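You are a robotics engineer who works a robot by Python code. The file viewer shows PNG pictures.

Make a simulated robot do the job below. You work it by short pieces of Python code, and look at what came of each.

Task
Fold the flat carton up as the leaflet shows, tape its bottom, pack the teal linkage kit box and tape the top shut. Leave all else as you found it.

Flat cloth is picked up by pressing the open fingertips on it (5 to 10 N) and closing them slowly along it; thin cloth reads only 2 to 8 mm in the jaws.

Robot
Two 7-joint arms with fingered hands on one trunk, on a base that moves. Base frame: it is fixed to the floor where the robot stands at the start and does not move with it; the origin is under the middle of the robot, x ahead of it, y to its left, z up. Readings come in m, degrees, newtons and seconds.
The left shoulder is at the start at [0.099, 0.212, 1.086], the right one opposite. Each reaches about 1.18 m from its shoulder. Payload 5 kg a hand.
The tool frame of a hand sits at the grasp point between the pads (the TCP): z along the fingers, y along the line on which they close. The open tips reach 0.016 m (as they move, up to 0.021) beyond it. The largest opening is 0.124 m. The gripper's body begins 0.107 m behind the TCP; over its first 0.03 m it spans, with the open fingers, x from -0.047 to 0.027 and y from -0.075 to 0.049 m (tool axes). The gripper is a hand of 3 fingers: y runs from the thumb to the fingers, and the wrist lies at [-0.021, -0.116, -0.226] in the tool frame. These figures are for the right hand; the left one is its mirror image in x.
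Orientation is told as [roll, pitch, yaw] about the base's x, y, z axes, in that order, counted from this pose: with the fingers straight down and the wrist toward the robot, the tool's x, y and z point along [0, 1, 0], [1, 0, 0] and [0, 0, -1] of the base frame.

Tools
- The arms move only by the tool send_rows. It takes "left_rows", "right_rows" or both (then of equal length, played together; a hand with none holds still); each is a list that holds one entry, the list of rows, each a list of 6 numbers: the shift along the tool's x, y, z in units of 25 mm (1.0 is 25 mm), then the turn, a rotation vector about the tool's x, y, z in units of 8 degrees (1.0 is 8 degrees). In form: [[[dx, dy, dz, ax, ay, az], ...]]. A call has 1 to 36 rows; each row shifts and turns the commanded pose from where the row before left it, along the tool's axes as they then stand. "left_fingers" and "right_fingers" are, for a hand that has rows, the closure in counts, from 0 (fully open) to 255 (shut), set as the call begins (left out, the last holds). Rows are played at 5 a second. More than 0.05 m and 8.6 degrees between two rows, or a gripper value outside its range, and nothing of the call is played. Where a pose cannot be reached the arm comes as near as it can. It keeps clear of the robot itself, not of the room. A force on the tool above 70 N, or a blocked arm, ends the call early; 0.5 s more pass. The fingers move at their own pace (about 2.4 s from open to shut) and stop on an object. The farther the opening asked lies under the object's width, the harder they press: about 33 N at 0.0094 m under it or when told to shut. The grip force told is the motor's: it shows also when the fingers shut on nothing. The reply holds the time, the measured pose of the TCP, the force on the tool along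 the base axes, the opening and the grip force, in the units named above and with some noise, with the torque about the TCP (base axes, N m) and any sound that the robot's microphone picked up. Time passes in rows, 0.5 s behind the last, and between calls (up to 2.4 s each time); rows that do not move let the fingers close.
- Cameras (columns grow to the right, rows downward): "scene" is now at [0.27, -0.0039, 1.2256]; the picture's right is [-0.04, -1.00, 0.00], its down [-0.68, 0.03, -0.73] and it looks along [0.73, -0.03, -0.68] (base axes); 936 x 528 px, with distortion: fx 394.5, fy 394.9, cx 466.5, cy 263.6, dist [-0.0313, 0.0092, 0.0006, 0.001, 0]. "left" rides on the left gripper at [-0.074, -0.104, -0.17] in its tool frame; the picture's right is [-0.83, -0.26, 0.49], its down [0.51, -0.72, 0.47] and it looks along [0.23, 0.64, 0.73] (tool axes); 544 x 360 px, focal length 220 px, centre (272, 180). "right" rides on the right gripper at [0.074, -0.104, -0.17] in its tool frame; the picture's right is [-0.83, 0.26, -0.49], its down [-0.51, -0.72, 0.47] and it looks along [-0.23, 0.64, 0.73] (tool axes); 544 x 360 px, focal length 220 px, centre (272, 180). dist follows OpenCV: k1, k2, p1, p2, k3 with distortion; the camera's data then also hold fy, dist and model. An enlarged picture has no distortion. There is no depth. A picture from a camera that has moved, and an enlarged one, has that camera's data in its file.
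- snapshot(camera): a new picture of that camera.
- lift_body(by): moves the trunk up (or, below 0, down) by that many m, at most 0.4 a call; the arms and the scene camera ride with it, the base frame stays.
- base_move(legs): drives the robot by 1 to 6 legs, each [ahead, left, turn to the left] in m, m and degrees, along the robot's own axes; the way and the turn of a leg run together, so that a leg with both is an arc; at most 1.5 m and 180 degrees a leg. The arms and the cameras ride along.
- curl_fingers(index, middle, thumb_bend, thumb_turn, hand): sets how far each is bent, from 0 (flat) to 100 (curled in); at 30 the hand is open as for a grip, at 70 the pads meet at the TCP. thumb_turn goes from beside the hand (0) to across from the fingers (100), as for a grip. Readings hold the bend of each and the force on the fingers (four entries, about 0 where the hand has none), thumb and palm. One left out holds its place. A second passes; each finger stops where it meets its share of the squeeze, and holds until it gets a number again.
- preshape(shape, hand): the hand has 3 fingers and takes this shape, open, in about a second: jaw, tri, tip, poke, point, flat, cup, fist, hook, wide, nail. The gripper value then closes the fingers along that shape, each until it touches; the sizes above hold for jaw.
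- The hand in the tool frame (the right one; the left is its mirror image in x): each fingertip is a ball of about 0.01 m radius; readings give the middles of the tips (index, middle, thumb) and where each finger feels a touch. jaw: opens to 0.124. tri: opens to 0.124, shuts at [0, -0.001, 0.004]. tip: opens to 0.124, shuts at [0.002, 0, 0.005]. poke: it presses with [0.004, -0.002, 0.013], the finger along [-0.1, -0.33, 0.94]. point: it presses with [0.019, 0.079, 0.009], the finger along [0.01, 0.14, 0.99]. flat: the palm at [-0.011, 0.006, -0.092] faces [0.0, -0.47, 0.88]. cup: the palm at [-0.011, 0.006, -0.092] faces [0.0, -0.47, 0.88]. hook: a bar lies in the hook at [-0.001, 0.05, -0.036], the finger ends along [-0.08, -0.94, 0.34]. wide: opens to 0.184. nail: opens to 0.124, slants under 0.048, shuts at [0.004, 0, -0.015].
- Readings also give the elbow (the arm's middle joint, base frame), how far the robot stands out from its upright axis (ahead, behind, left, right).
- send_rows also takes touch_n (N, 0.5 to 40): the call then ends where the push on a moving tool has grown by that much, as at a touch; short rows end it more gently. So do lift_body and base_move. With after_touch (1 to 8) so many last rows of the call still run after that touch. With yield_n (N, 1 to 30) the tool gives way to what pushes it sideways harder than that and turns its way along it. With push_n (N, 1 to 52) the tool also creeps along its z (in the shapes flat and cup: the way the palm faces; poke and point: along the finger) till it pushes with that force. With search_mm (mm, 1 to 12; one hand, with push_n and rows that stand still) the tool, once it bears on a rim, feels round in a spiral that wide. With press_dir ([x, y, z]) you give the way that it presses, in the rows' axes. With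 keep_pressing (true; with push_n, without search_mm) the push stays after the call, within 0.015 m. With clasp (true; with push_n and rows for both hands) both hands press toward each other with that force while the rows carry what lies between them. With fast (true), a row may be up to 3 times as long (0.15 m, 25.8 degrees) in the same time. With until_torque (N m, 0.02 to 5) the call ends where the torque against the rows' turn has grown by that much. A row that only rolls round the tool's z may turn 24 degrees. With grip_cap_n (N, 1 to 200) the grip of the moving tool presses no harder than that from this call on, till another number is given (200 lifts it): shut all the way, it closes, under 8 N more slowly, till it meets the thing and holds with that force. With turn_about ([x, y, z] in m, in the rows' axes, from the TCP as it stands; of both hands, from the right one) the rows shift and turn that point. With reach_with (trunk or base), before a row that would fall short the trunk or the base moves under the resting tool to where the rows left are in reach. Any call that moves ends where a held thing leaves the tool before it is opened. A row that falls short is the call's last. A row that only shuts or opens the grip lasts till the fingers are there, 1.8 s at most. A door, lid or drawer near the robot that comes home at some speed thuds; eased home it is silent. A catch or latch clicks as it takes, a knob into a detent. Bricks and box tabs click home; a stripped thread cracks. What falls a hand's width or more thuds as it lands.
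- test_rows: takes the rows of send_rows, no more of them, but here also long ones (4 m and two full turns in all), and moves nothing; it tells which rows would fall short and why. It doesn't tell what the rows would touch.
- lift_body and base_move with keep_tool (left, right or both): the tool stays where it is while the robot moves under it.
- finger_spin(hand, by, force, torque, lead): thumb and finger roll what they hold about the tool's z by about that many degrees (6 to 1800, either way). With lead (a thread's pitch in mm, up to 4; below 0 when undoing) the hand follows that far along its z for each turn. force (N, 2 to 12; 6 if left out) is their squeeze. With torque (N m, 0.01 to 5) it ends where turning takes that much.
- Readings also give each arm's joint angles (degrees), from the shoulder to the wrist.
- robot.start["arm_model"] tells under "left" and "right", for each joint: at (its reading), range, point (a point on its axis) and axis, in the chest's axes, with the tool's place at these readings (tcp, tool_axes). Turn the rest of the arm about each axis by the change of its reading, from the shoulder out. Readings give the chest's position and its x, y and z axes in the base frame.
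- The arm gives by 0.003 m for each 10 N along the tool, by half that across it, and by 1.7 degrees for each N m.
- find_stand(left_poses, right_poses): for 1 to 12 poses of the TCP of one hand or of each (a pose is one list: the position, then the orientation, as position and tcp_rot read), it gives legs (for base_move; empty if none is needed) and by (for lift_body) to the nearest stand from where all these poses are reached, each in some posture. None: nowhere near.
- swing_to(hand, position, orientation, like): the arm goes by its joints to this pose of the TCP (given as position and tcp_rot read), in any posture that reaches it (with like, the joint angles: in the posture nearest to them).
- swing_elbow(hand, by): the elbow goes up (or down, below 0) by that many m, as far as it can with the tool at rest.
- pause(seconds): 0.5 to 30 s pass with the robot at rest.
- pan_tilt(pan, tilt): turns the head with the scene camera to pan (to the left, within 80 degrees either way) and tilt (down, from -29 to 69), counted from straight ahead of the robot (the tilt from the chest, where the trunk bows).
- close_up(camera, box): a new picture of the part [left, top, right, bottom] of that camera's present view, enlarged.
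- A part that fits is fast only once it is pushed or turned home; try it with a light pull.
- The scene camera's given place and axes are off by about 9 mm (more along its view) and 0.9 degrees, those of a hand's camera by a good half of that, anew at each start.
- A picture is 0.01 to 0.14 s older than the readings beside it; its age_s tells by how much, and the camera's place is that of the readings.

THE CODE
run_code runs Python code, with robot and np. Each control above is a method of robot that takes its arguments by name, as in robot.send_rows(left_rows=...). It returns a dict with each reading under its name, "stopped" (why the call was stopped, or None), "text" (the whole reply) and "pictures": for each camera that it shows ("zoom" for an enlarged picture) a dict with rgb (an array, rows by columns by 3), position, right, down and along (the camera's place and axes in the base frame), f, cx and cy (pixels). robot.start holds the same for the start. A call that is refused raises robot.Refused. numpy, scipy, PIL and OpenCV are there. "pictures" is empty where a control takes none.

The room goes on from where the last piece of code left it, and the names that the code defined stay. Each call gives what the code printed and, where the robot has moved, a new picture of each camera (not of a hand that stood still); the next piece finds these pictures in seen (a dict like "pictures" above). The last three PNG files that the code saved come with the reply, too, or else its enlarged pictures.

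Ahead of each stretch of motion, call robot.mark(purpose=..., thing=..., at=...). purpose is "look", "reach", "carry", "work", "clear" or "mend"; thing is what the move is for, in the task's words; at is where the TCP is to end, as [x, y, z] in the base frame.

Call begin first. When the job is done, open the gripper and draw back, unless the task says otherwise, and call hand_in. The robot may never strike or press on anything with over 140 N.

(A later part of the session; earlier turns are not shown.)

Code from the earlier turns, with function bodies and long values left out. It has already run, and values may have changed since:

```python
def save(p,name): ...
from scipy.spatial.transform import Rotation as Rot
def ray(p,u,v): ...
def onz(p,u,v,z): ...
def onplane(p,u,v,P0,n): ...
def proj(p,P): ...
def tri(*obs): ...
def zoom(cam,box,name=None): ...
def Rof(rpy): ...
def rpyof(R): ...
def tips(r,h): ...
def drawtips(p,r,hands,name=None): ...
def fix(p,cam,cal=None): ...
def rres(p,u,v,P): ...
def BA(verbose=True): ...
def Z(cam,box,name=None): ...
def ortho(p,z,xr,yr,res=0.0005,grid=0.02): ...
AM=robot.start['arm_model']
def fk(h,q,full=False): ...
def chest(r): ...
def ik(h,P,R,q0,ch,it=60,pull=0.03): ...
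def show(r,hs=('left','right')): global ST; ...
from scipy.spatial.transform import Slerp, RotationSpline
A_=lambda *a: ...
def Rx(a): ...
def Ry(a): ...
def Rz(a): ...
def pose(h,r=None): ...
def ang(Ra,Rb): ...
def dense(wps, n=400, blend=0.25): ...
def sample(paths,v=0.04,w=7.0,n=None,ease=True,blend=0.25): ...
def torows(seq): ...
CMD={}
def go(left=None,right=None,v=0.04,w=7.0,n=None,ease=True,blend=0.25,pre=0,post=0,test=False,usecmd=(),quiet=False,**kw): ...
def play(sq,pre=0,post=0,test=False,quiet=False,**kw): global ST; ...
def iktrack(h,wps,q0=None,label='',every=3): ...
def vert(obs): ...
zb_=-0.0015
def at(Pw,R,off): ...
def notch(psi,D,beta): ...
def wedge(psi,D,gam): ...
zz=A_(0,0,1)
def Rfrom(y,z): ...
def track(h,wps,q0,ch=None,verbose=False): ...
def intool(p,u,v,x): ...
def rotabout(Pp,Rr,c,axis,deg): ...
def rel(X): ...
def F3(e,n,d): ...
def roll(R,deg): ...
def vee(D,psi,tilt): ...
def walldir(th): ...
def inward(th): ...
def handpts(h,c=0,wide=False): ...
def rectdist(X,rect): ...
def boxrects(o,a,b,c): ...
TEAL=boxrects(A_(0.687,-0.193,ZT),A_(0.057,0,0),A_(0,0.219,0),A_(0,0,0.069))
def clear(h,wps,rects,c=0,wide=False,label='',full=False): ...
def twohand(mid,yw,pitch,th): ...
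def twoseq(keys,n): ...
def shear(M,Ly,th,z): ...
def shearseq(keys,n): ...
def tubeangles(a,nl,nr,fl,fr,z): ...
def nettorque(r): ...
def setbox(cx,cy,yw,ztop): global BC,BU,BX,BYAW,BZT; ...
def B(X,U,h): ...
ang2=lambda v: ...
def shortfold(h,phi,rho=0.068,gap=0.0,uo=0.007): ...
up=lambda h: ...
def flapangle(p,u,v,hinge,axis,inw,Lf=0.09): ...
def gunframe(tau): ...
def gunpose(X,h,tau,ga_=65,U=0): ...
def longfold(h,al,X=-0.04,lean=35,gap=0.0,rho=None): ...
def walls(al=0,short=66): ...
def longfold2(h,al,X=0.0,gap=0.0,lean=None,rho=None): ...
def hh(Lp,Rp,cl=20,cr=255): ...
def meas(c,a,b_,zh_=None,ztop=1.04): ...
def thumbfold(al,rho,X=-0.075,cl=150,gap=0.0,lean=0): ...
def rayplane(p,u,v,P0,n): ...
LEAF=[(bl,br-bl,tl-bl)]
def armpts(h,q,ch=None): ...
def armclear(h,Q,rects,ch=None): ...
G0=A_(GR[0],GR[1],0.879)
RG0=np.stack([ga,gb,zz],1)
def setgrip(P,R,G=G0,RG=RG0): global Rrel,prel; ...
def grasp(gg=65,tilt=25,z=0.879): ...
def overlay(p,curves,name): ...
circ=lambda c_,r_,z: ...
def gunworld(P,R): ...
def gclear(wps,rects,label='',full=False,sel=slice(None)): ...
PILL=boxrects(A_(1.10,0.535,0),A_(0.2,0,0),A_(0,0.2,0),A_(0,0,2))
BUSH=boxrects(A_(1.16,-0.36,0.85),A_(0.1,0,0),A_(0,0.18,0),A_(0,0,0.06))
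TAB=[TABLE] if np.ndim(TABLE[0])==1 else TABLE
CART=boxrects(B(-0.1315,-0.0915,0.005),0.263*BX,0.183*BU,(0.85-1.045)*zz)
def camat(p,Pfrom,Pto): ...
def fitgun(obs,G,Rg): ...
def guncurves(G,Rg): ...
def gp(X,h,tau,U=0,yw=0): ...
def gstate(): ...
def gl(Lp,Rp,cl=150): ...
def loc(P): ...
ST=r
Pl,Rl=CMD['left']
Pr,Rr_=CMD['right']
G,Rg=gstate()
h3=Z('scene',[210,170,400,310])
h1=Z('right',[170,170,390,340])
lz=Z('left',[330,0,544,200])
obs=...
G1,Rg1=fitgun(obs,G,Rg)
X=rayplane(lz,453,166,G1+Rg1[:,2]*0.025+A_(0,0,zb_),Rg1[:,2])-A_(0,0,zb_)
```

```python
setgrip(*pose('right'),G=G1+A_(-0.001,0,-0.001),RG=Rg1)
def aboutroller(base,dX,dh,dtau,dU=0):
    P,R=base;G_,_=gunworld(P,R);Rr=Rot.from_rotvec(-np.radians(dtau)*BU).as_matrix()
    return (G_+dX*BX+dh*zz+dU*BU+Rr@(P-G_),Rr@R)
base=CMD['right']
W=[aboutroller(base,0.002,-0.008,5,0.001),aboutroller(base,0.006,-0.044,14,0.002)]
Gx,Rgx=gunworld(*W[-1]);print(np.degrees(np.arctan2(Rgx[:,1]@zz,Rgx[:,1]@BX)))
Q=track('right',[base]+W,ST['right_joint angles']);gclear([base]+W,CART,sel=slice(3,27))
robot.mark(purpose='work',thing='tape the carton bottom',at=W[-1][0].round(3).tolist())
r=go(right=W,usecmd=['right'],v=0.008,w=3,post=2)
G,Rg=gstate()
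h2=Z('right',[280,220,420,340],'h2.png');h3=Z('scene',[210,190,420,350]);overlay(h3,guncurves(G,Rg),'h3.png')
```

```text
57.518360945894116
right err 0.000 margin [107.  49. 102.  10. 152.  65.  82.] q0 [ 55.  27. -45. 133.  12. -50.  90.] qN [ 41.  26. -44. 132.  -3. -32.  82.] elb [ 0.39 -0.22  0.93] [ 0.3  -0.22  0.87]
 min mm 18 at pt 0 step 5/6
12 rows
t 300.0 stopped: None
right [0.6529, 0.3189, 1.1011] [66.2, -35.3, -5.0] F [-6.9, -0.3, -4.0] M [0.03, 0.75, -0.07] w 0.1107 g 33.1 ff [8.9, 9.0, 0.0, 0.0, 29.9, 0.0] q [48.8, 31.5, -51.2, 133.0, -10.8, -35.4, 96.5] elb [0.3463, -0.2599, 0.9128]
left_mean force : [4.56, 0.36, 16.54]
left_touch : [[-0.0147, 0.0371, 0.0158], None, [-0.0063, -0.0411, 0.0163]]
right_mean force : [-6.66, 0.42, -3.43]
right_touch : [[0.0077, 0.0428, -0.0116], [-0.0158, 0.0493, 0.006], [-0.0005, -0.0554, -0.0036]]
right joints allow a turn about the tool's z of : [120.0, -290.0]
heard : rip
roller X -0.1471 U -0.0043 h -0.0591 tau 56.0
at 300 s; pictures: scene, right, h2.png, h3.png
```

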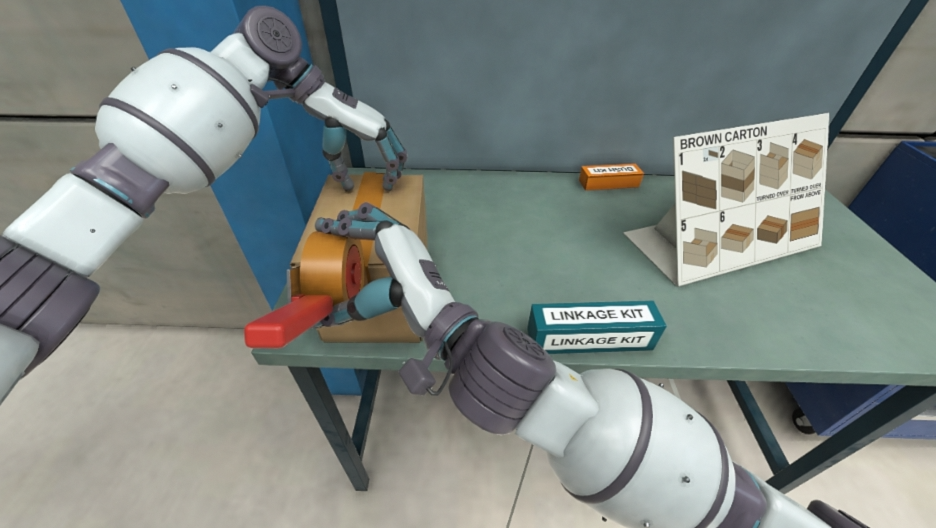

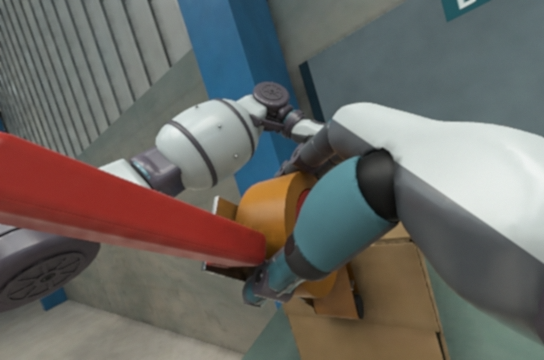

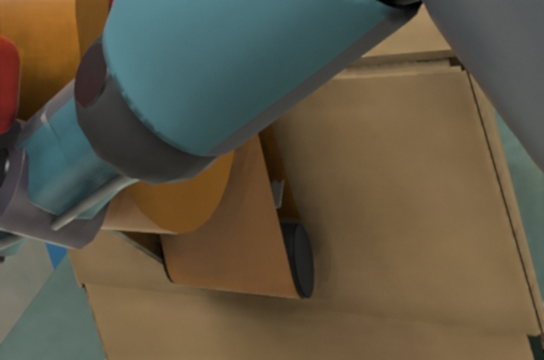

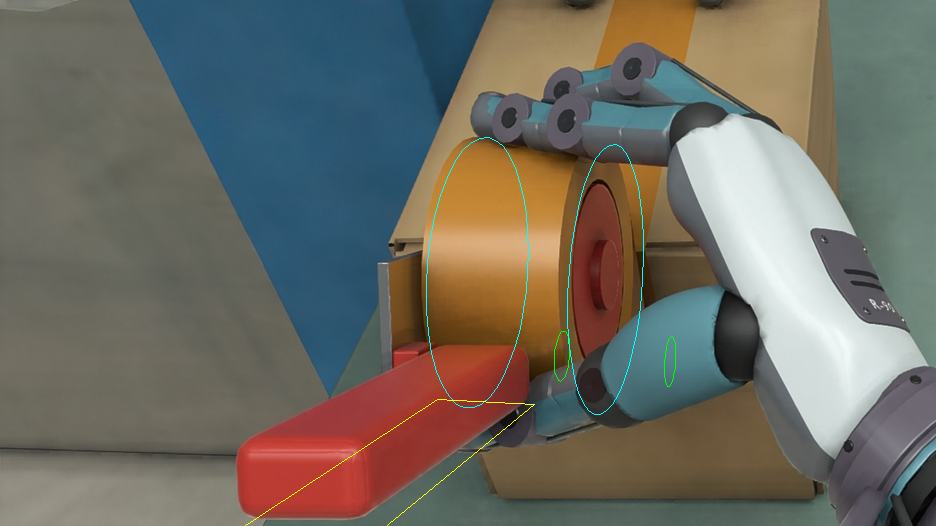

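```python
base=CMD['right']
W=[aboutroller(base,-0.001,0.001,-10),aboutroller(base,-0.002,0.002,-20)]
gclear([base]+W,CART,sel=slice(3,27),full=True)
robot.mark(purpose='work',thing='cut the tape on the carton bottom',at=W[-1][0].round(3).tolist())
r=go(right=W,usecmd=['right'],v=0.008,w=3,post=2)
G,Rg=gstate()
h2=Z('right',[280,220,420,340],'h2.png');h3=Z('scene',[210,170,420,350]);overlay(h3,guncurves(G,Rg),'h3.png')
```

```text
18(0) 14(0) 11(0) 9(0) 8(1) 7(1)
11 rows
t 302.7 stopped: None
right [0.693, 0.3193, 1.1175] [64.7, -15.5, -4.3] F [-12.3, -0.4, -0.2] M [-0.05, 0.79, -0.07] w 0.1107 g 33.5 ff [7.4, 8.6, 0.0, 0.1, 32.1, 0.0] q [61.3, 31.9, -52.0, 130.7, 13.2, -49.5, 100.9] elb [0.4227, -0.2606, 0.9641]
left_mean force : [4.82, 0.72, 15.73]
left_touch : [[-0.0141, 0.037, 0.0165], None, [-0.0043, -0.042, 0.0162]]
right_mean force : [-11.66, -0.59, -0.33]
right_touch : [[0.007, 0.0434, -0.0097], [-0.0151, 0.0492, 0.0063], [-0.0009, -0.0542, -0.0042]]
right joints allow a turn about the tool's z of : [110.0, -330.0]
heard : snap
roller X -0.1512 U -0.0033 h -0.0550 tau 36.2
at 303 s; pictures: scene, right, h2.png, h3.png
```

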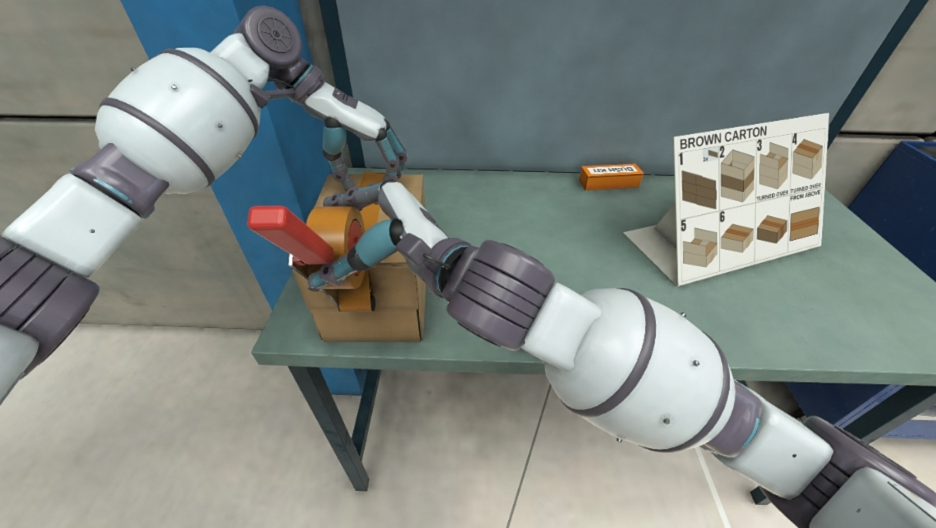

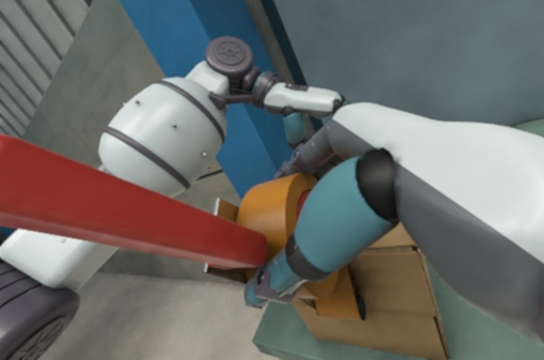

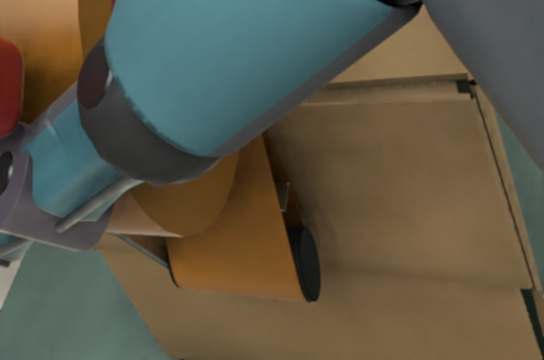

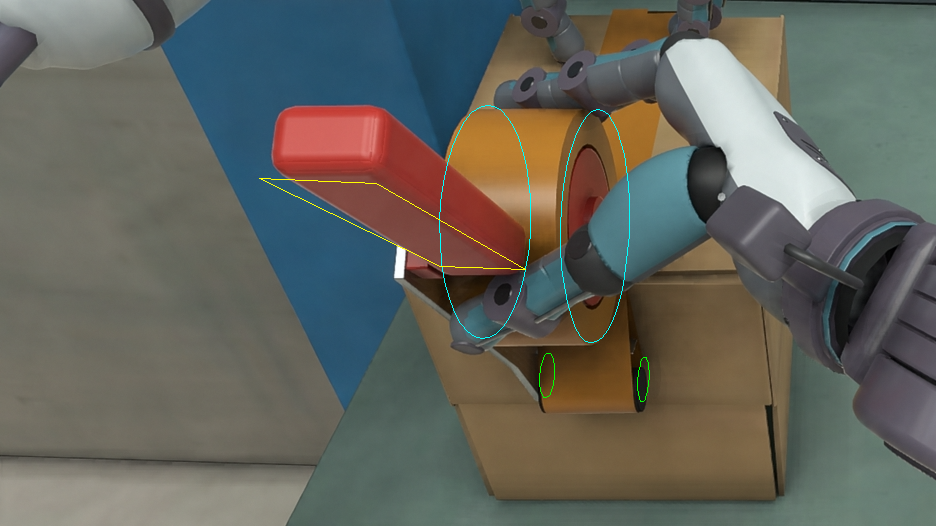

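```python
base=CMD['right']
W=[aboutroller(base,-0.025,0.0,2),aboutroller(base,-0.04,0.03,3,-0.04),aboutroller(base,-0.02,0.05,3,-0.16)]
gclear([base]+W,CART,full=True);gclear([base]+W,TEAL);clear('right',[base]+W,TEAL,c=20)
Q=track('right',[base]+W,ST['right_joint angles']);print(min(armclear('right',Q,TEAL+TAB)))
Pl,Rl=pose('left');LW=[(Pl+A_(0,0.005,0.04),Rl),(Pl+A_(-0.01,0.13,0.05),Rl)]
robot.mark(purpose='carry',thing='tape gun back to its place',at=W[-1][0].round(3).tolist())
sR=sample({'right':[base]+W},v=0.025)['right'];sL=sample({'left':[Pl_ for Pl_ in [CMD['left']]+LW]},n=len(sR)-4)['left'];sL=[sL[0]]*3+sL
r=play({'left':sL,'right':sR},post=1)
h3=Z('scene',[270,150,450,360],'h3.png');lz=Z('left',[100,100,460,360],'lz.png')
```

```text
-5(0) 1(40) 6(40) 15(40) 19(40) 21(40) 21(40) 21(40) 21(40) 19(40) 18(40) 15(40) 19(40) 30(40) 40(0)
 min mm 139 at pt 2 step 14/15
 min mm 219 at pt 21 step 0/15
right err 0.000 margin [112.  49. 102.   4. 130.  63.  81.] q0 [ 54.  27. -45. 130.  15. -49.  91.] qN [ 46.  46. -27. 139.  34. -41.  84.] elb [ 0.39 -0.23  0.92] [ 0.3  -0.36  0.98]
(139, 2)
12 rows
t 306.3 stopped: None
left [0.9193, 0.4444, 1.1152] [0.5, 0.0, -85.4] F [0.6, -0.5, 0.6] M [0.0, 0.0, 0.0] w 0.0498 g 0.0 ff [0.0, 0.0, 0.0, 0.0, 0.0, 0.0] q [95.3, 37.3, -46.6, 66.7, 96.1, -94.7, -59.1] elb [0.5271, 0.6605, 1.1859]
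right [0.6707, 0.1593, 1.1657] [64.9, -19.6, -4.4] F [0.1, 0.3, -4.1] M [0.03, -0.01, -0.05] w 0.1133 g 33.0 ff [9.7, 12.3, 0.0, 0.1, 28.5, 0.1] q [57.9, 56.6, -41.6, 139.2, 24.7, -35.4, 102.3] elb [0.3266, -0.4203, 1.0652]
right_touch : [[0.0065, 0.0451, -0.0111], [-0.0158, 0.0523, 0.0063], [-0.0018, -0.051, -0.0031]]
left joints allow a turn about the tool's z of : [100.0, -240.0]
right joints allow a turn about the tool's z of : [100.0, -360.0]
at 306 s; pictures: scene, right, left, h3.png, lz.png
```

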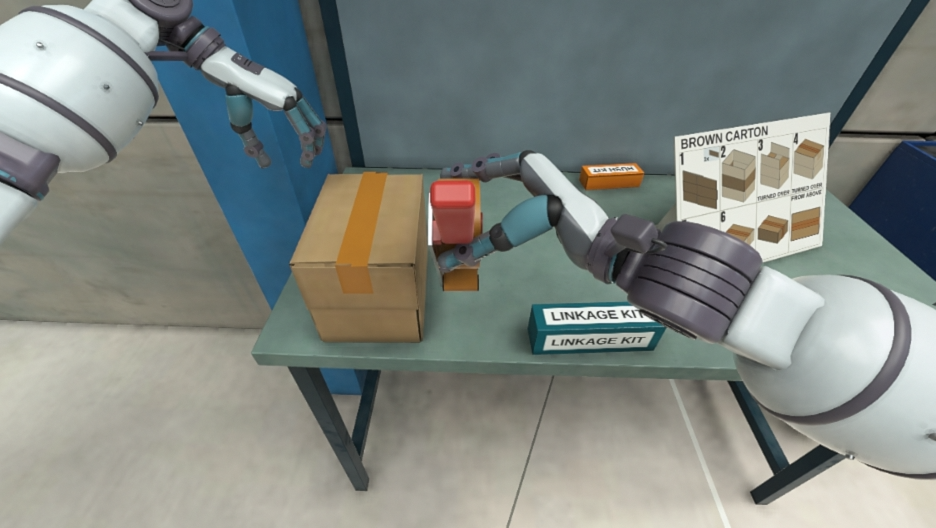

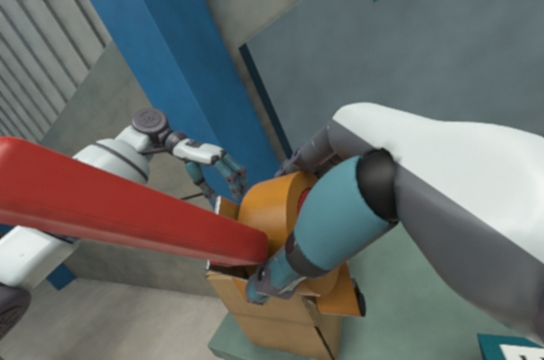

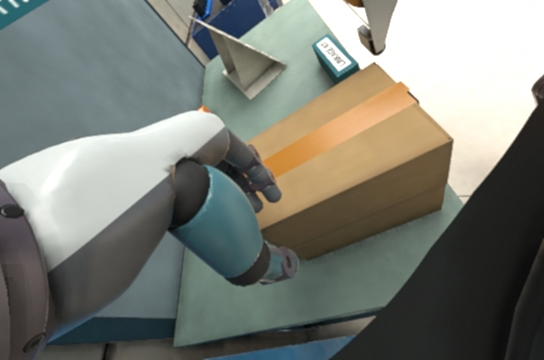

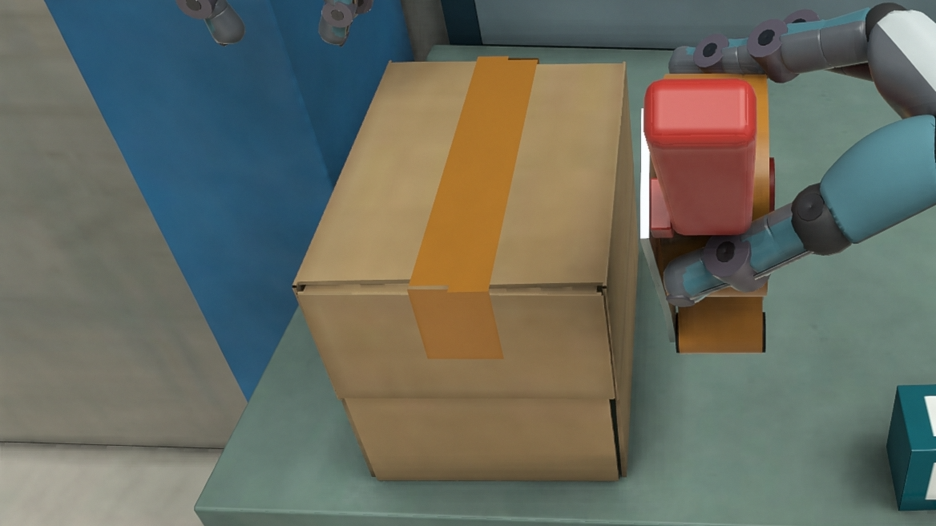

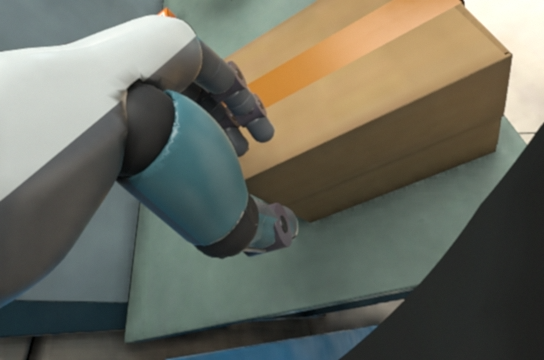

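```python
meas(h3,(297,292),(605,293));print(onz(h3,450,286,1.045+zb_),onz(h3,508,60,1.045+zb_),onz(h3,464,359,0.98))
s0,s1_=onz(h3,450,286,1.045+zb_),onz(h3,508,60,1.045+zb_);yw=np.degrees(np.arctan2(*(s1_-s0)[[1,0]]));print(yw)
print(rayplane(h3,464,359,A_(0.7205,0.313,1),A_(1,0,0)))
G,Rg=gunworld(*pose('right'))
h4=Z('scene',[400,150,560,310]);overlay(h4,guncurves(G,Rg),'h4.png')
h1=Z('right',[170,170,390,340]);overlay(h1,guncurves(G,Rg),'h1.png')
print(np.array(AM['right']['range']),np.array(AM['left']['range']))
```

```text
w 0.1829 yaw -2.4 cen [0.854  0.3058 1.0385]
[0.7229 0.3111 1.0435] [0.9842 0.3092 1.0435] [0.7231 0.3143 0.98  ]
-0.406408780964287
[0.7205 0.3133 0.9828]
[[ -66.  170.]
 [ -23.  147.]
 [-147.  147.]
 [   2.  144.]
 [-164.  164.]
 [-115.  115.]
 [-172.  172.]] [[ -66.  170.]
 [ -23.  147.]
 [-147.  147.]
 [   2.  144.]
 [-164.  164.]
 [-115.  115.]
 [-172.  172.]]
at 306 s; pictures: h4.png, h1.png
```

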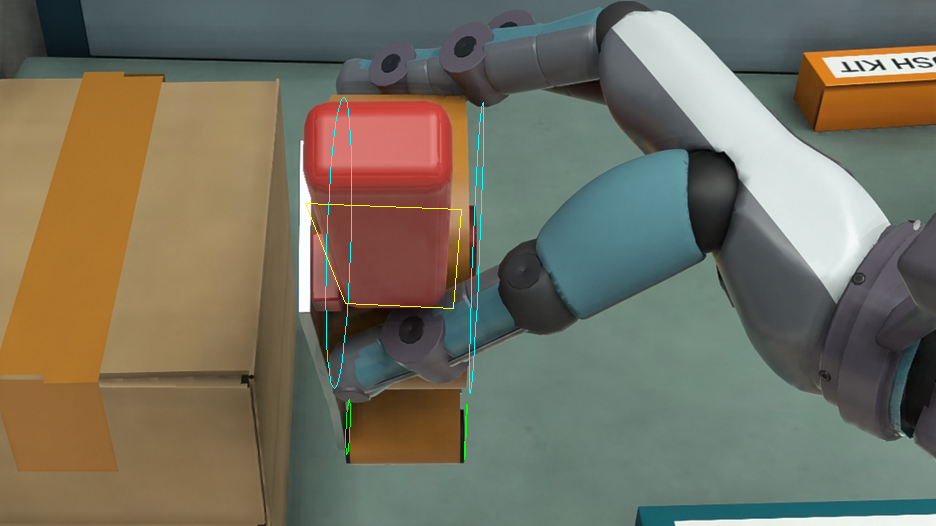

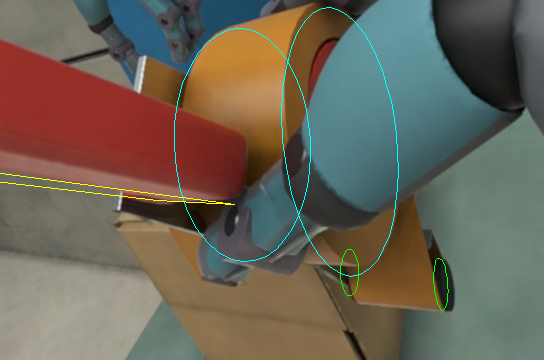

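```python
setbox(0.8535,0.3102,-0.4,1.04)
CART=boxrects(B(-0.1315,-0.0915,0.005),0.263*BX,0.183*BU,(0.85-1.045)*zz)
obs=[(h4,(464,435),(0,0,0.026)),(h4,(347,435),(0,0,-0.026)),(h1,(446,284),(0,0,0.026)),(h4,(304,311),(-0.176,0.016,-0.0275)),(h1,(117,210),(-0.176,0.016,-0.0275)),(h4,(303,142),(-0.177,0.073,-0.0275)),(h1,(141,56),(-0.177,0.073,-0.0275)),(h4,(378,140),(-0.293,0.036,0))]
G1,Rg1=fitgun(obs,G,Rg);setgrip(*pose('right'),G=G1,RG=Rg1)
def gun_at(G,Rg): return (G+Rg@prel,Rg@Rrel)
HOME=gun_at(G0,RG0);print(HOME[0],np.round(rpyof(HOME[1]),1))
cp,cR=chest(ST);ch2=(cp+A_(0.085,0,0),cR)
def clasp_pose(h,C,th,beta,cl=130,sq=0.0,yaw=0):
    # th: 0 wrist on the near side, 90 above, 180 on the far side; beta: wrist raised about the line of the tips
    s=1 if h=='right' else -1;X_=Rz(yaw)@A_(1,0,0);U_=Rz(yaw)@A_(0,1,0);t=np.radians(th)
    y=np.cos(t)*X_-np.sin(t)*zz;up=np.sin(t)*X_+np.cos(t)*zz;b_=np.radians(beta)
    z=np.cos(b_)*s*U_-np.sin(b_)*up;R=Rfrom(y,z)
    ext=max((R@A_(s*x,0,0.005))@(s*U_) for x in (0.009,-0.016))*0.5+0.5*0.004*np.cos(b_)+0.0115
    return (C-s*U_*(0.0915+ext-sq),R)
def flip(h,C0,C1,th0,th1,b0,b1,lift=0.085,N=9):
    W=[clasp_pose(h,C0,th0,b0)]
    for u in np.linspace(0,1,N):
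        Cu=C0+(C1-C0)*u;Cu[2]=np.interp(u,[0,0.2,0.55,1],[C0[2]+0.03,C0[2]+lift,C0[2]+lift-0.02,C1[2]+0.03])
        W.append(clasp_pose(h,Cu,th0+(th1-th0)*u,b0+(b1-b0)*u))
    return W+[clasp_pose(h,C1,th1,b1)]
GUNR=boxrects(A_(0.85,-0.18,0.85),A_(0.31,0,0),A_(0,0.125,0),A_(0,0,0.06))
C0=B(0,0,-0.065);C1=A_(0.84,0.27,0.92)
for th0,th1,b0,b1 in ((0,180,20,-25),(-10,170,25,-20),(180,0,-15,25),(170,-10,-15,30)):
    print(th0,th1)
    for h,q0 in (('right',[70,40,-50,90,40,-50,60]),('left',[70,40,-50,90,40,-50,60])):
        W=flip(h,C0,C1,th0,th1,b0,b1)
        if th0>90: q0=[80,30,-50,50,40,-100,-100]
        Q=track(h,W,q0,ch=ch2)
        print('    arm',min(armclear(h,Q,TAB+TEAL+GUNR+PILL+LEAF,ch2)),end=' ');clear(h,W,TAB+TEAL+GUNR+PILL,c=130)
```

```text
resid mm [1.1 1.6 2.1 2.  2.1 1.8 1.8 3. ] shift [ 0.0005  0.0001 -0.0023] rot [-1.2  2.1  1.1]
[ 1.0179 -0.1088  0.8737] [-24.8  -0.9  77.3]
0 180
right err 0.006 margin [61. 58. 37. 29.  1. 35.  0.] q0 [ 50.  40. -41. 113.  56. -29.  70.] qN [ 105.   35. -109.   76.  162.  -80.  172.] elb [ 0.42 -0.32  0.95] [ 0.63 -0.28  1.22]
    arm (2, 2)  min mm 12 at pt 22 step 51/52
left err 0.002 margin [69. 70. 50. 37. 11. 18.  0.] q0 [ 33.  51. -13. 104. 104. -40.  24.] qN [ 98.  47. -96.  71. 152. -97. 172.] elb [0.31 0.76 0.98] [0.56 0.72 1.19]
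    arm (84, 5)  min mm 50 at pt 0 step 51/52
-10 170
right err 0.001 margin [72. 62. 54. 27. 14. 37.  0.] q0 [ 49.  40. -42. 114.  47. -26.  68.] qN [ 95.  39. -92.  80. 149. -78. 172.] elb [ 0.42 -0.32  0.95] [ 0.6  -0.3   1.16]
    arm (7, 2)  min mm 14 at pt 22 step 51/52
left err 0.000 margin [76. 73. 60. 35. 18. 22.  6.] q0 [ 31.  51. -12. 106. 104. -35.  14.] qN [ 92.  50. -87.  74. 146. -93. 165.] elb [0.3  0.76 0.98] [0.54 0.73 1.16]
    arm (102, 5)  min mm 43 at pt 0 step 51/52
180 0
right err 0.354 margin [48. 39. 15. 30. 44.  6.  0.] q0 [  67.   20.  -34.   74.  119. -105. -160.] qN [ 112.   49. -127.  112.  -55.  -22. -150.] elb [ 0.57 -0.18  0.98] [ 0.56 -0.37  1.26]
    arm (6, 1)  min mm 12 at pt 21 step 51/52
left err 0.667 margin [ 78.  51. 107.  31.  30.   0.   0.] q0 [  72.   40.  -40.   65.  132. -115. -172.] qN [  12.   37.   -8.  110.   91.  -39. -172.] elb [0.53 0.68 1.05] [0.19 0.68 0.9 ]
    arm (35, 5)  min mm 43 at pt 5 step 51/52
170 -10
right err 0.358 margin [44. 40. 11. 28. 49.  8.  0.] q0 [  67.   22.  -35.   79.  114. -103. -166.] qN [ 114.   47. -132.  114.  -52.  -31. -160.] elb [ 0.56 -0.19  0.98] [ 0.57 -0.36  1.27]
    arm (13, 1)  min mm 9 at pt 21 step 51/52
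left err 0.645 margin [ 82.  52. 118.  29.  40.   0.   0.] q0 [  66.   38.  -29.   70.  122. -115. -172.] qN [ 26.  34.  -2. 109.  82. -47.  17.] elb [0.52 0.67 1.02] [0.29 0.66 0.89]
    arm (49, 5)  min mm 50 at pt 10 step 51/52
at 306 s; pictures: none, as the robot has not moved
```

```python
import io,contextlib
def quiet(f,*a,**k):
    b_=io.StringIO()
    with contextlib.redirect_stdout(b_): out=f(*a,**k)
    return out,b_.getvalue()
rg=np.array(AM['right']['range'])
def hclear(h,wps,rects,c):
    hp,hr=handpts(h,c);return min((np.min([rectdist(P+hp@R.T,r_)-hr for r_ in rects],0)).min() for P,R in sample({h:wps},v=0.03,w=8,ease=False)[h])
for dx in (0.085,0.16):
  chx=(cp+A_(dx,0,0),cR)
  for th0,b0,b1 in ((-15,35,-20),(-15,35,-30),(-25,35,-20),(-25,40,-10),(-35,40,-10),(-35,40,0)):
    o=[]
    for h in ('right','left'):
        W=flip(h,C0,C1,th0,th0+180,b0,b1)
        Q,_=quiet(track,h,W,[70,45,-50,90,40,-50,60],ch=chx)
        m=np.minimum(Q-rg[:,0],rg[:,1]-Q).min(0)
        o.append('%s marg %s arm %s hand %d'%(h[0],m[3:].round(0),min(armclear(h,Q,TAB+TEAL+GUNR+PILL+LEAF,chx)),1000*hclear(h,W,TAB+TEAL+GUNR+PILL,130)))
    print(dx,th0,b0,b1,' | '.join(o))
print(ST['stands out'])
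```

```text
0.085 -15 35 -20 r marg [25. 19. 39.  1.] arm (22, 2) hand 19 | l marg [32. 21. 24.  8.] arm (113, 5) hand 39
0.085 -15 35 -30 r marg [25. 12. 48.  0.] arm (22, 2) hand 40 | l marg [32. 23. 30.  1.] arm (122, 5) hand 40
0.085 -25 35 -20 r marg [24. 25. 45.  4.] arm (16, 3) hand 31 | l marg [ 25. 112.  45.   0.] arm (141, 5) hand 31
0.085 -25 40 -10 r marg [23. 25. 37. 11.] arm (25, 2) hand 18 | l marg [ 29. 102.  36.   0.] arm (151, 5) hand 29
0.085 -35 40 -10 r marg [22. 32. 41. 15.] arm (17, 3) hand 20 | l marg [ 29. 118.  44.   0.] arm (125, 5) hand 20
0.085 -35 40 0 r marg [22. 30. 32. 23.] arm (17, 3) hand 14 | l marg [ 29. 117.  34.   0.] arm (125, 5) hand 14
0.16 -15 35 -20 r marg [14. 17. 48.  0.] arm (13, 2) hand 19 | l marg [ 19. 113.  36.   0.] arm (164, 5) hand 39
0.16 -15 35 -30 r marg [14. 10. 47.  0.] arm (13, 2) hand 40 | l marg [ 12. 113.  43.   0.] arm (164, 5) hand 40
0.16 -25 35 -20 r marg [14. 24. 48.  2.] arm (8, 2) hand 31 | l marg [ 16. 112.  47.   0.] arm (141, 5) hand 31
0.16 -25 40 -10 r marg [12. 24. 45. 10.] arm (16, 2) hand 18 | l marg [20. 24. 28. 18.] arm (120, 5) hand 29
0.16 -35 40 -10 r marg [12. 31. 48. 13.] arm (11, 3) hand 20 | l marg [ 18. 122.  47.   0.] arm (125, 5) hand 20
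0.16 -35 40 0 r marg [12. 30. 40. 21.] arm (11, 3) hand 14 | l marg [ 16. 113.  36.   0.] arm (125, 5) hand 14
[0.905, 0.26, 0.574, 0.687]
at 306 s; pictures: none, as the robot has not moved
```

```python
Pn,Rn=pose('right');gclear([(Pn,Rn),(Pn+A_(0.085,0,0),Rn)],CART);clear('right',[(Pn,Rn),(Pn+A_(0.085,0,0),Rn)],CART,c=20)
robot.mark(purpose='carry',thing='tape gun back to its place',at=(Pn+A_(0.085,0,0)).round(3).tolist())
r=robot.base_move(legs=[[0.085,-0.003,0]],keep_tool='left');ST=r;show(r);print(r['robot x, y, heading'])
Pn,Rn=pose('right');Pl,Rl=pose('left')
HV=(HOME[0]+A_(0,0,0.03),HOME[1])
Rm=Slerp([0,1],Rot.from_matrix([Rn,HOME[1]]))
W=[(A_(0.82,0.06,1.15),Rm(0.25).as_matrix()),(A_(0.97,-0.05,1.04),Rm(0.85).as_matrix()),(HOME[0]+A_(-0.005,0.01,0.08),HOME[1]),HV]
for nm,rc in (('cart',CART),('table',TAB),('leaf',LEAF),('bush',BUSH),('teal',TEAL)):
    gclear([(Pn,Rn)]+W,rc,nm);clear('right',[(Pn,Rn)]+W,rc,c=20,label='   hand')
Q=track('right',[(Pn,Rn)]+W+[HOME],ST['right_joint angles']);print(min(armclear('right',Q,LEAF)),min(armclear('right',Q,TEAL)))
for th0,b0,b1 in ((-15,35,-20),(-25,38,-15)):
    LC=clasp_pose('left',C0,th0,b0,sq=-0.03)
    LW=[(A_(0.885,0.475,1.06),Slerp([0,1],Rot.from_matrix([Rl,LC[1]]))(0.5).as_matrix()),LC]
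    Q=track('left',[(Pl,Rl)]+LW,ST['left_joint angles']);clear('left',[(Pl,Rl)]+LW,CART+TAB,c=130)
    Q=track('left',flip('left',C0,C1,th0,th0+180,b0,b1),Q[-1])
```

```text
min mm 32 at pt 0 step 2/7
 min mm 103 at pt 10 step 6/7
t 308.8 stopped: None
left [0.9178, 0.4454, 1.1147] [0.5, -0.1, -85.4] F [0.4, 0.3, 0.8] M [-0.03, 0.01, -0.04] w 0.0498 g 0.0 ff [0.1, 0.0, 0.0, 0.1, 0.1, 0.1] q [89.0, 46.4, -43.9, 85.3, 99.9, -92.6, -50.5] elb [0.554, 0.7194, 1.1617]
right [0.7551, 0.1577, 1.166] [64.9, -19.6, -4.4] F [-0.8, -0.4, -4.2] M [0.03, -0.06, -0.02] w 0.1133 g 33.0 ff [9.7, 12.4, 0.1, 0.0, 28.4, 0.0] q [58.1, 56.6, -41.6, 139.3, 24.8, -35.6, 102.3] elb [0.4113, -0.4199, 1.0685]
right_touch : [[0.0059, 0.0449, -0.0107], [-0.0161, 0.052, 0.0055], [-0.0022, -0.0528, -0.0031]]
[0.1686, 0.1764, 0.1]
cart min mm 33 at pt 0 step 0/36
   hand min mm 104 at pt 10 step 0/36
table min mm 23 at pt 0 step 35/36
   hand min mm 37 at pt 0 step 35/36
leaf min mm 123 at pt 35 step 31/36
   hand min mm 27 at pt 21 step 35/36
bush min mm 13 at pt 0 step 35/36
   hand min mm 145 at pt 10 step 34/36
teal min mm 93 at pt 32 step 33/36
   hand min mm 137 at pt 22 step 35/36
right err 0.000 margin [88. 71. 89.  5. 66. 58. 79.] q0 [ 52.  52. -34. 139.  30. -38.  93.] qN [ 74.  48. -53.  82.  85. -52. -67.] elb [ 0.4  -0.4   1.03] [ 0.51 -0.37  1.08]
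(25, 5) (91, 2)
left err 0.000 margin [ 73.  74.  88.  36.  49.  30. 120.] q0 [ 97.  51. -59.  85. 108. -85. -52.] qN [ 29.  52.  -8. 108.  95. -36.  13.] elb [0.54 0.74 1.21] [0.29 0.77 0.99]
 min mm 29 at pt 0 step 24/25
left err 0.000 margin [78. 72. 62. 32. 21. 24.  8.] q0 [ 30.  49.  -8. 110.  87. -37.  19.] qN [ 91.  51. -85.  76. 143. -91. 163.] elb [0.3  0.75 0.97] [0.53 0.74 1.16]
left err 0.000 margin [ 73.  72.  88.  34.  49.  30. 120.] q0 [ 97.  51. -59.  85. 108. -85. -52.] qN [ 25.  49.  -4. 110.  95. -32.   2.] elb [0.54 0.74 1.21] [0.27 0.75 0.97]
 min mm 29 at pt 0 step 23/24
left err 0.000 margin [84. 68. 71. 30. 26. 26. 16.] q0 [ 26.  45.  -5. 112.  87. -33.   8.] qN [ 85.  52. -76.  79. 138. -89. 155.] elb [0.28 0.73 0.95] [0.51 0.75 1.14]
at 309 s; pictures: scene, right
```

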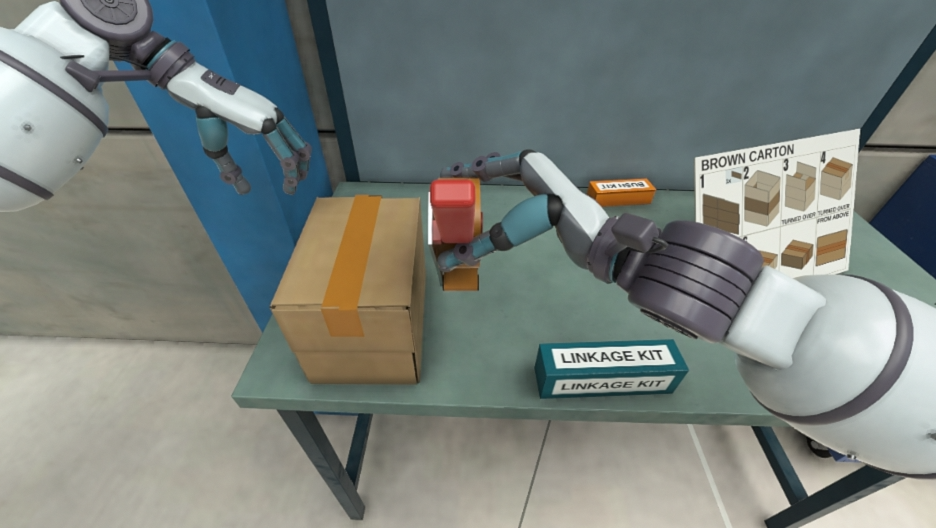

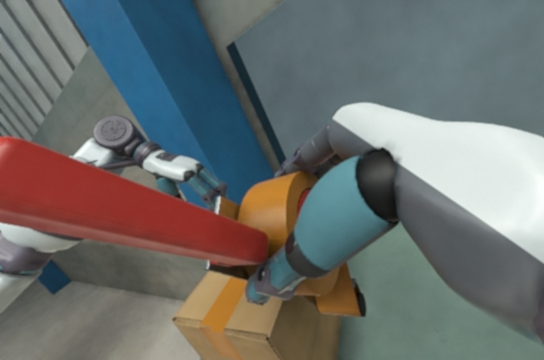

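```python
bz=Z('scene',[570,160,680,225]);
TH0,BE0,BE1=-22,37,-16
sh=A_(-0.01,0.01,0);HOME=gun_at(G0+sh,RG0);HV=(HOME[0]+A_(0,0,0.025),HOME[1])
W=[(A_(0.82,0.06,1.15),Rm(0.25).as_matrix()),(A_(0.965,-0.045,1.04),Rm(0.85).as_matrix()),(HOME[0]+A_(-0.005,0.01,0.08),HOME[1]),HV]
LC=clasp_pose('left',C0,TH0,BE0,sq=-0.03)
LW=[(A_(0.885,0.475,1.06),Slerp([0,1],Rot.from_matrix([Rl,LC[1]]))(0.5).as_matrix()),LC]
robot.mark(purpose='carry',thing='tape gun back to its place',at=HV[0].round(3).tolist())
r=go(left=LW,right=W,v=0.03,left_fingers=130,post=2)
G,Rg=gunworld(*pose('right'))
h4=Z('scene',[500,150,700,330]);overlay(h4,guncurves(G,Rg),'h4.png')
h1=Z('right',[170,170,390,340]);overlay(h1,guncurves(G,Rg),'h1.png')
```

```text
23 rows
t 314.4 stopped: None
left [0.8537, 0.4497, 0.9748] [-52.8, -22.1, -0.1] F [-0.3, 0.0, -0.5] M [0.01, -0.01, 0.02] w 0.0583 g 0.0 ff [0.1, 0.1, 0.0, 0.0, 0.0, 0.0] q [35.0, 66.4, -26.0, 109.5, 117.5, -15.4, -6.3] elb [0.302, 0.8213, 1.0883]
right [1.0086, -0.1002, 0.9001] [-25.0, -0.8, 77.3] F [-0.3, 0.2, -4.8] M [0.05, 0.03, -0.02] w 0.1134 g 32.9 ff [13.2, 12.4, 0.0, 0.0, 28.2, 0.0] q [87.6, 53.2, -72.8, 86.0, 92.8, -43.8, -62.5] elb [0.5155, -0.3948, 1.1558]
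left_mean force : [0.0, 0.07, -0.18]
right_mean force : [-0.13, 0.15, -4.55]
right_touch : [[0.0063, 0.0452, -0.0096], [-0.0146, 0.0522, 0.006], [-0.0021, -0.0517, -0.0026]]
left joints allow a turn about the tool's z of : [180.0, 0.0]
right joints allow a turn about the tool's z of : [290.0, -150.0]
at 314 s; pictures: scene, right, left, h4.png, h1.png
```

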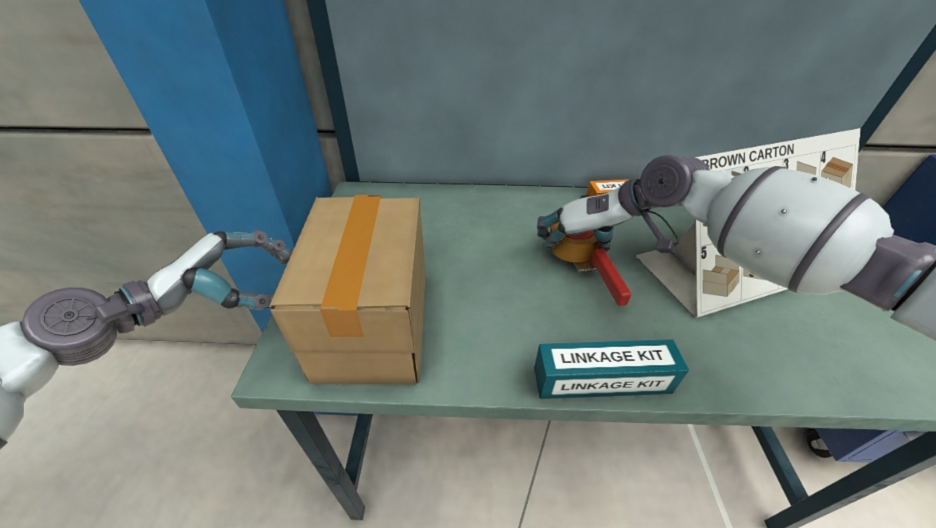

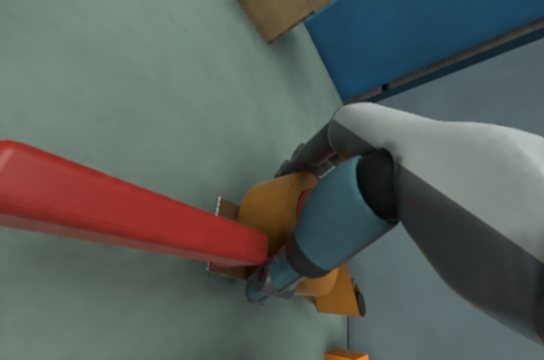

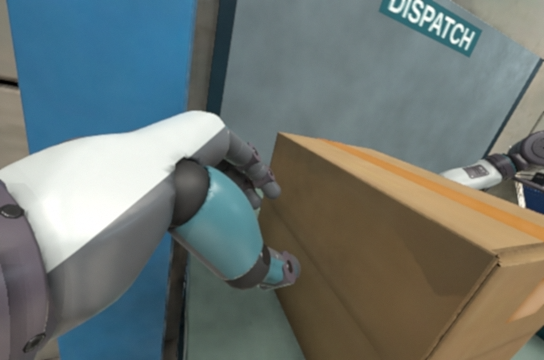

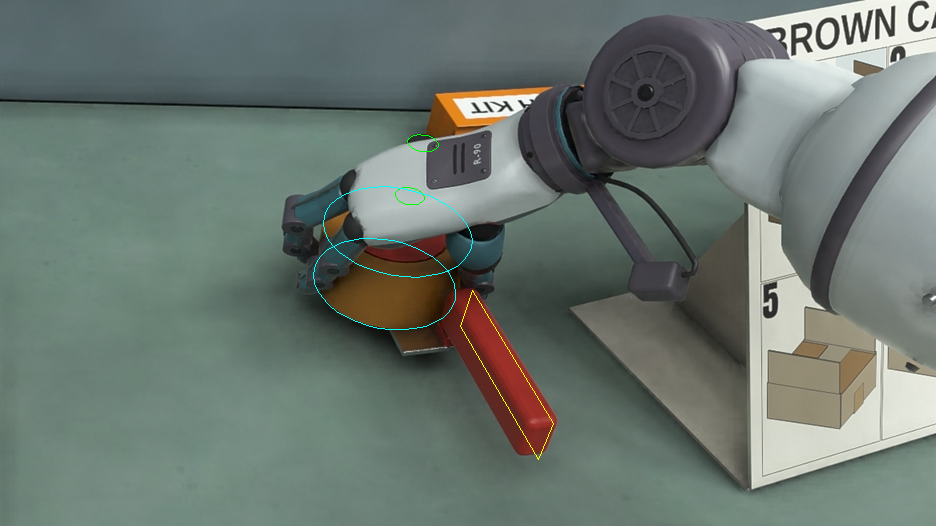

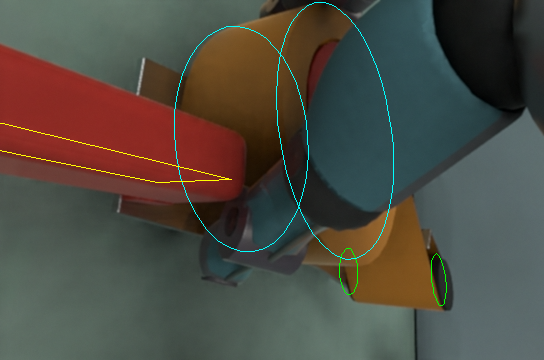

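```python
robot.mark(purpose='carry',thing='tape gun back to its place',at=HOME[0].round(3).tolist())
r=go(right=[(HOME[0]+A_(0,0,-0.006),HOME[1])],v=0.005,ease=False,touch_n=4.5)
print(tips(r,'right'))
robot.mark(purpose='clear',thing='tape gun',at=pose('right')[0].round(3).tolist())
r=play({'right':[pose('right')]},post=3,right_fingers=0)
h4=Z('scene',[500,150,700,330]);overlay(h4,guncurves(G0+sh,RG0),'h4.png')
```

```text
7 rows
t 316.3 stopped: stopped in row 7 (right hand): the force on the tool changed by as much as was asked; the commanded pose now lies on the row's line, as far along as the tool got
right [1.0076, -0.0981, 0.8747] [-24.9, -0.9, 77.3] F [-0.5, 0.4, -2.3] M [0.1, -0.04, 0.01] w 0.1128 g 32.8 ff [13.0, 11.6, 0.0, 0.1, 27.2, 0.0] q [86.0, 52.4, -73.4, 84.7, 93.0, -41.9, -63.9] elb [0.5125, -0.3937, 1.1477]
right_touch : [[0.0068, 0.0441, -0.0102], [-0.0147, 0.0508, 0.0065], [-0.0017, -0.0535, -0.0015]]
right joints allow a turn about the tool's z of : [290.0, -150.0]
stopped in row 7 (right hand) : the force on the tool changed by as much as was asked; the commanded pose now lies on the row's line, as far along as the tool got
[[ 1.0158 -0.0433  0.8643]
 [ 1.0372 -0.0448  0.8752]
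 [ 0.9972 -0.159   0.8699]]
3 rows
t 322.5 stopped: None
right [1.0076, -0.0974, 0.8733] [-24.9, -0.8, 77.3] F [0.9, -0.2, 0.5] M [-0.05, 0.04, 0.04] w 0.1157 g 0.1 ff [0.2, 0.1, 0.0, 0.1, 0.6, 0.1] q [86.0, 52.3, -73.4, 84.6, 92.8, -42.0, -63.8] elb [0.5146, -0.3924, 1.1515]
left_mean force : [0.14, 0.04, 0.1]
right_mean force : [0.24, -0.23, -0.05]
right_touch : [None, None, [0.0126, -0.0574, -0.0312]]
right joints allow a turn about the tool's z of : [290.0, -150.0]
at 323 s; pictures: scene, right, h4.png
```

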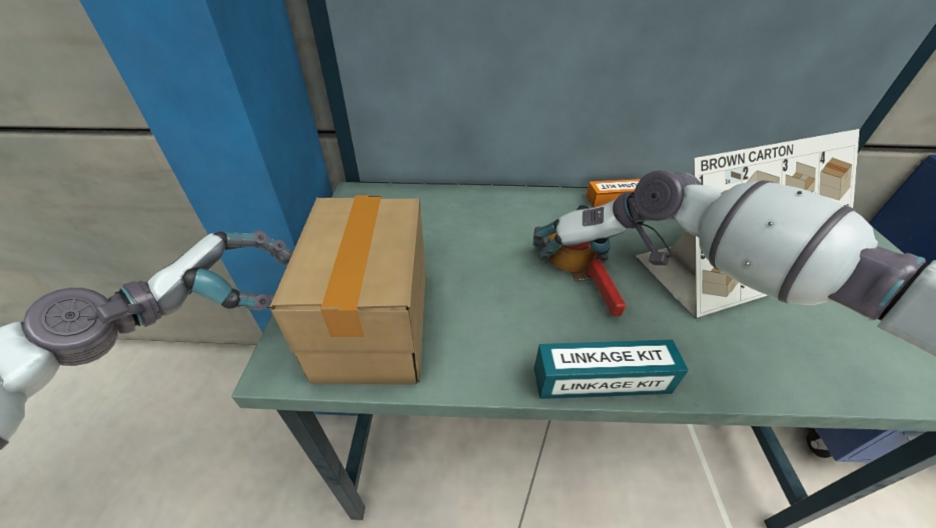

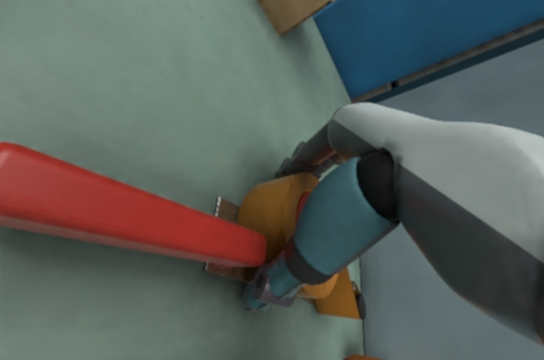

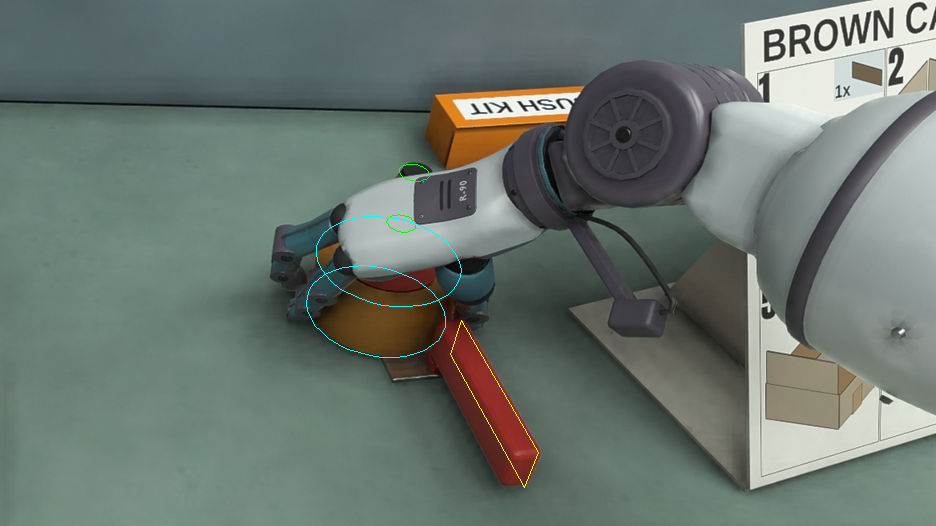

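```python
Pn,Rn=pose('right')
RC=clasp_pose('right',C0,TH0,BE0,sq=-0.03)
Rm=Slerp([0,1],Rot.from_matrix([Rn,RC[1]]))
W=[(Pn+A_(0.004,0,0.03),Rn),(Pn+A_(0.0,0.005,0.085),Rn),(A_(0.92,0.06,1.0),Rm(0.6).as_matrix()),RC]
clear('right',[(Pn,Rn)]+W[:],CART+TEAL,c=60);clear('right',W[1:],GUNR,c=0)
Q=track('right',[(Pn,Rn)]+W,ST['right_joint angles']);print(min(armclear('right',Q,LEAF)),min(armclear('right',Q,TEAL)))
Q=track('right',flip('right',C0,C1,TH0,TH0+180,BE0,BE1),Q[-1]);print(min(armclear('right',Q,TEAL+TAB+GUNR)))
sR=sample({'right':[(Pn,Rn)]+W},v=0.025)['right']
k=next(i for i,(P,R) in enumerate(sR) if P[2]>Pn[2]+0.07);print(k,len(sR))
robot.mark(purpose='clear',thing='tape gun',at=sR[k][0].round(3).tolist())
r=play({'right':sR[:k+1]},touch_n=10)
if not r['stopped']:
    robot.mark(purpose='reach',thing='carton, to turn it over',at=RC[0].round(3).tolist())
    r=play({'right':sR[k:]},right_fingers=130,post=1)
h4=Z('scene',[500,150,700,330]);overlay(h4,guncurves(G0+sh,RG0),'h4.png')
```

```text
min mm 28 at pt 0 step 30/31
 min mm 34 at pt 10 step 0/25
right err 0.000 margin [ 87.  59.  84.  26.  74.  62. 108.] q0 [ 80.  51. -63.  85.  88. -47. -64.] qN [ 41.  36. -31. 118.  37. -33.  55.] elb [ 0.51 -0.38  1.12] [ 0.38 -0.3   0.91]
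(40, 5) (22, 3)
right err 0.000 margin [78. 55. 62. 24. 23. 41.  6.] q0 [ 42.  32. -32. 118.  34. -36.  55.] qN [ 91.  41. -85.  84. 141. -74. 165.] elb [ 0.39 -0.27  0.9 ] [ 0.58 -0.32  1.14]
(17, 3)
4 21
4 rows
t 326.1 stopped: None
right [1.0094, -0.0948, 0.9469] [-24.9, -0.8, 77.3] F [-0.4, -1.0, 0.7] M [0.0, 0.0, 0.02] w 0.1217 g 0.2 ff [0.0, 0.0, 0.1, 0.0, 0.0, 0.1] q [90.6, 53.6, -72.3, 87.5, 92.7, -46.9, -59.9] elb [0.5169, -0.3993, 1.1741]
right joints allow a turn about the tool's z of : [280.0, -140.0]
17 rows
t 330.0 stopped: None
right [0.855, 0.1713, 0.9781] [53.3, -21.4, -0.4] F [0.2, -0.1, 0.0] M [0.06, 0.0, 0.02] w 0.0608 g 0.0 ff [0.0, 0.1, 0.0, 0.0, 0.0, 0.1] q [48.1, 42.6, -41.6, 118.3, 28.9, -28.4, 70.7] elb [0.4064, -0.3381, 0.9635]
right joints allow a turn about the tool's z of : [130.0, -320.0]
at 330 s; pictures: scene, right, h4.png
```

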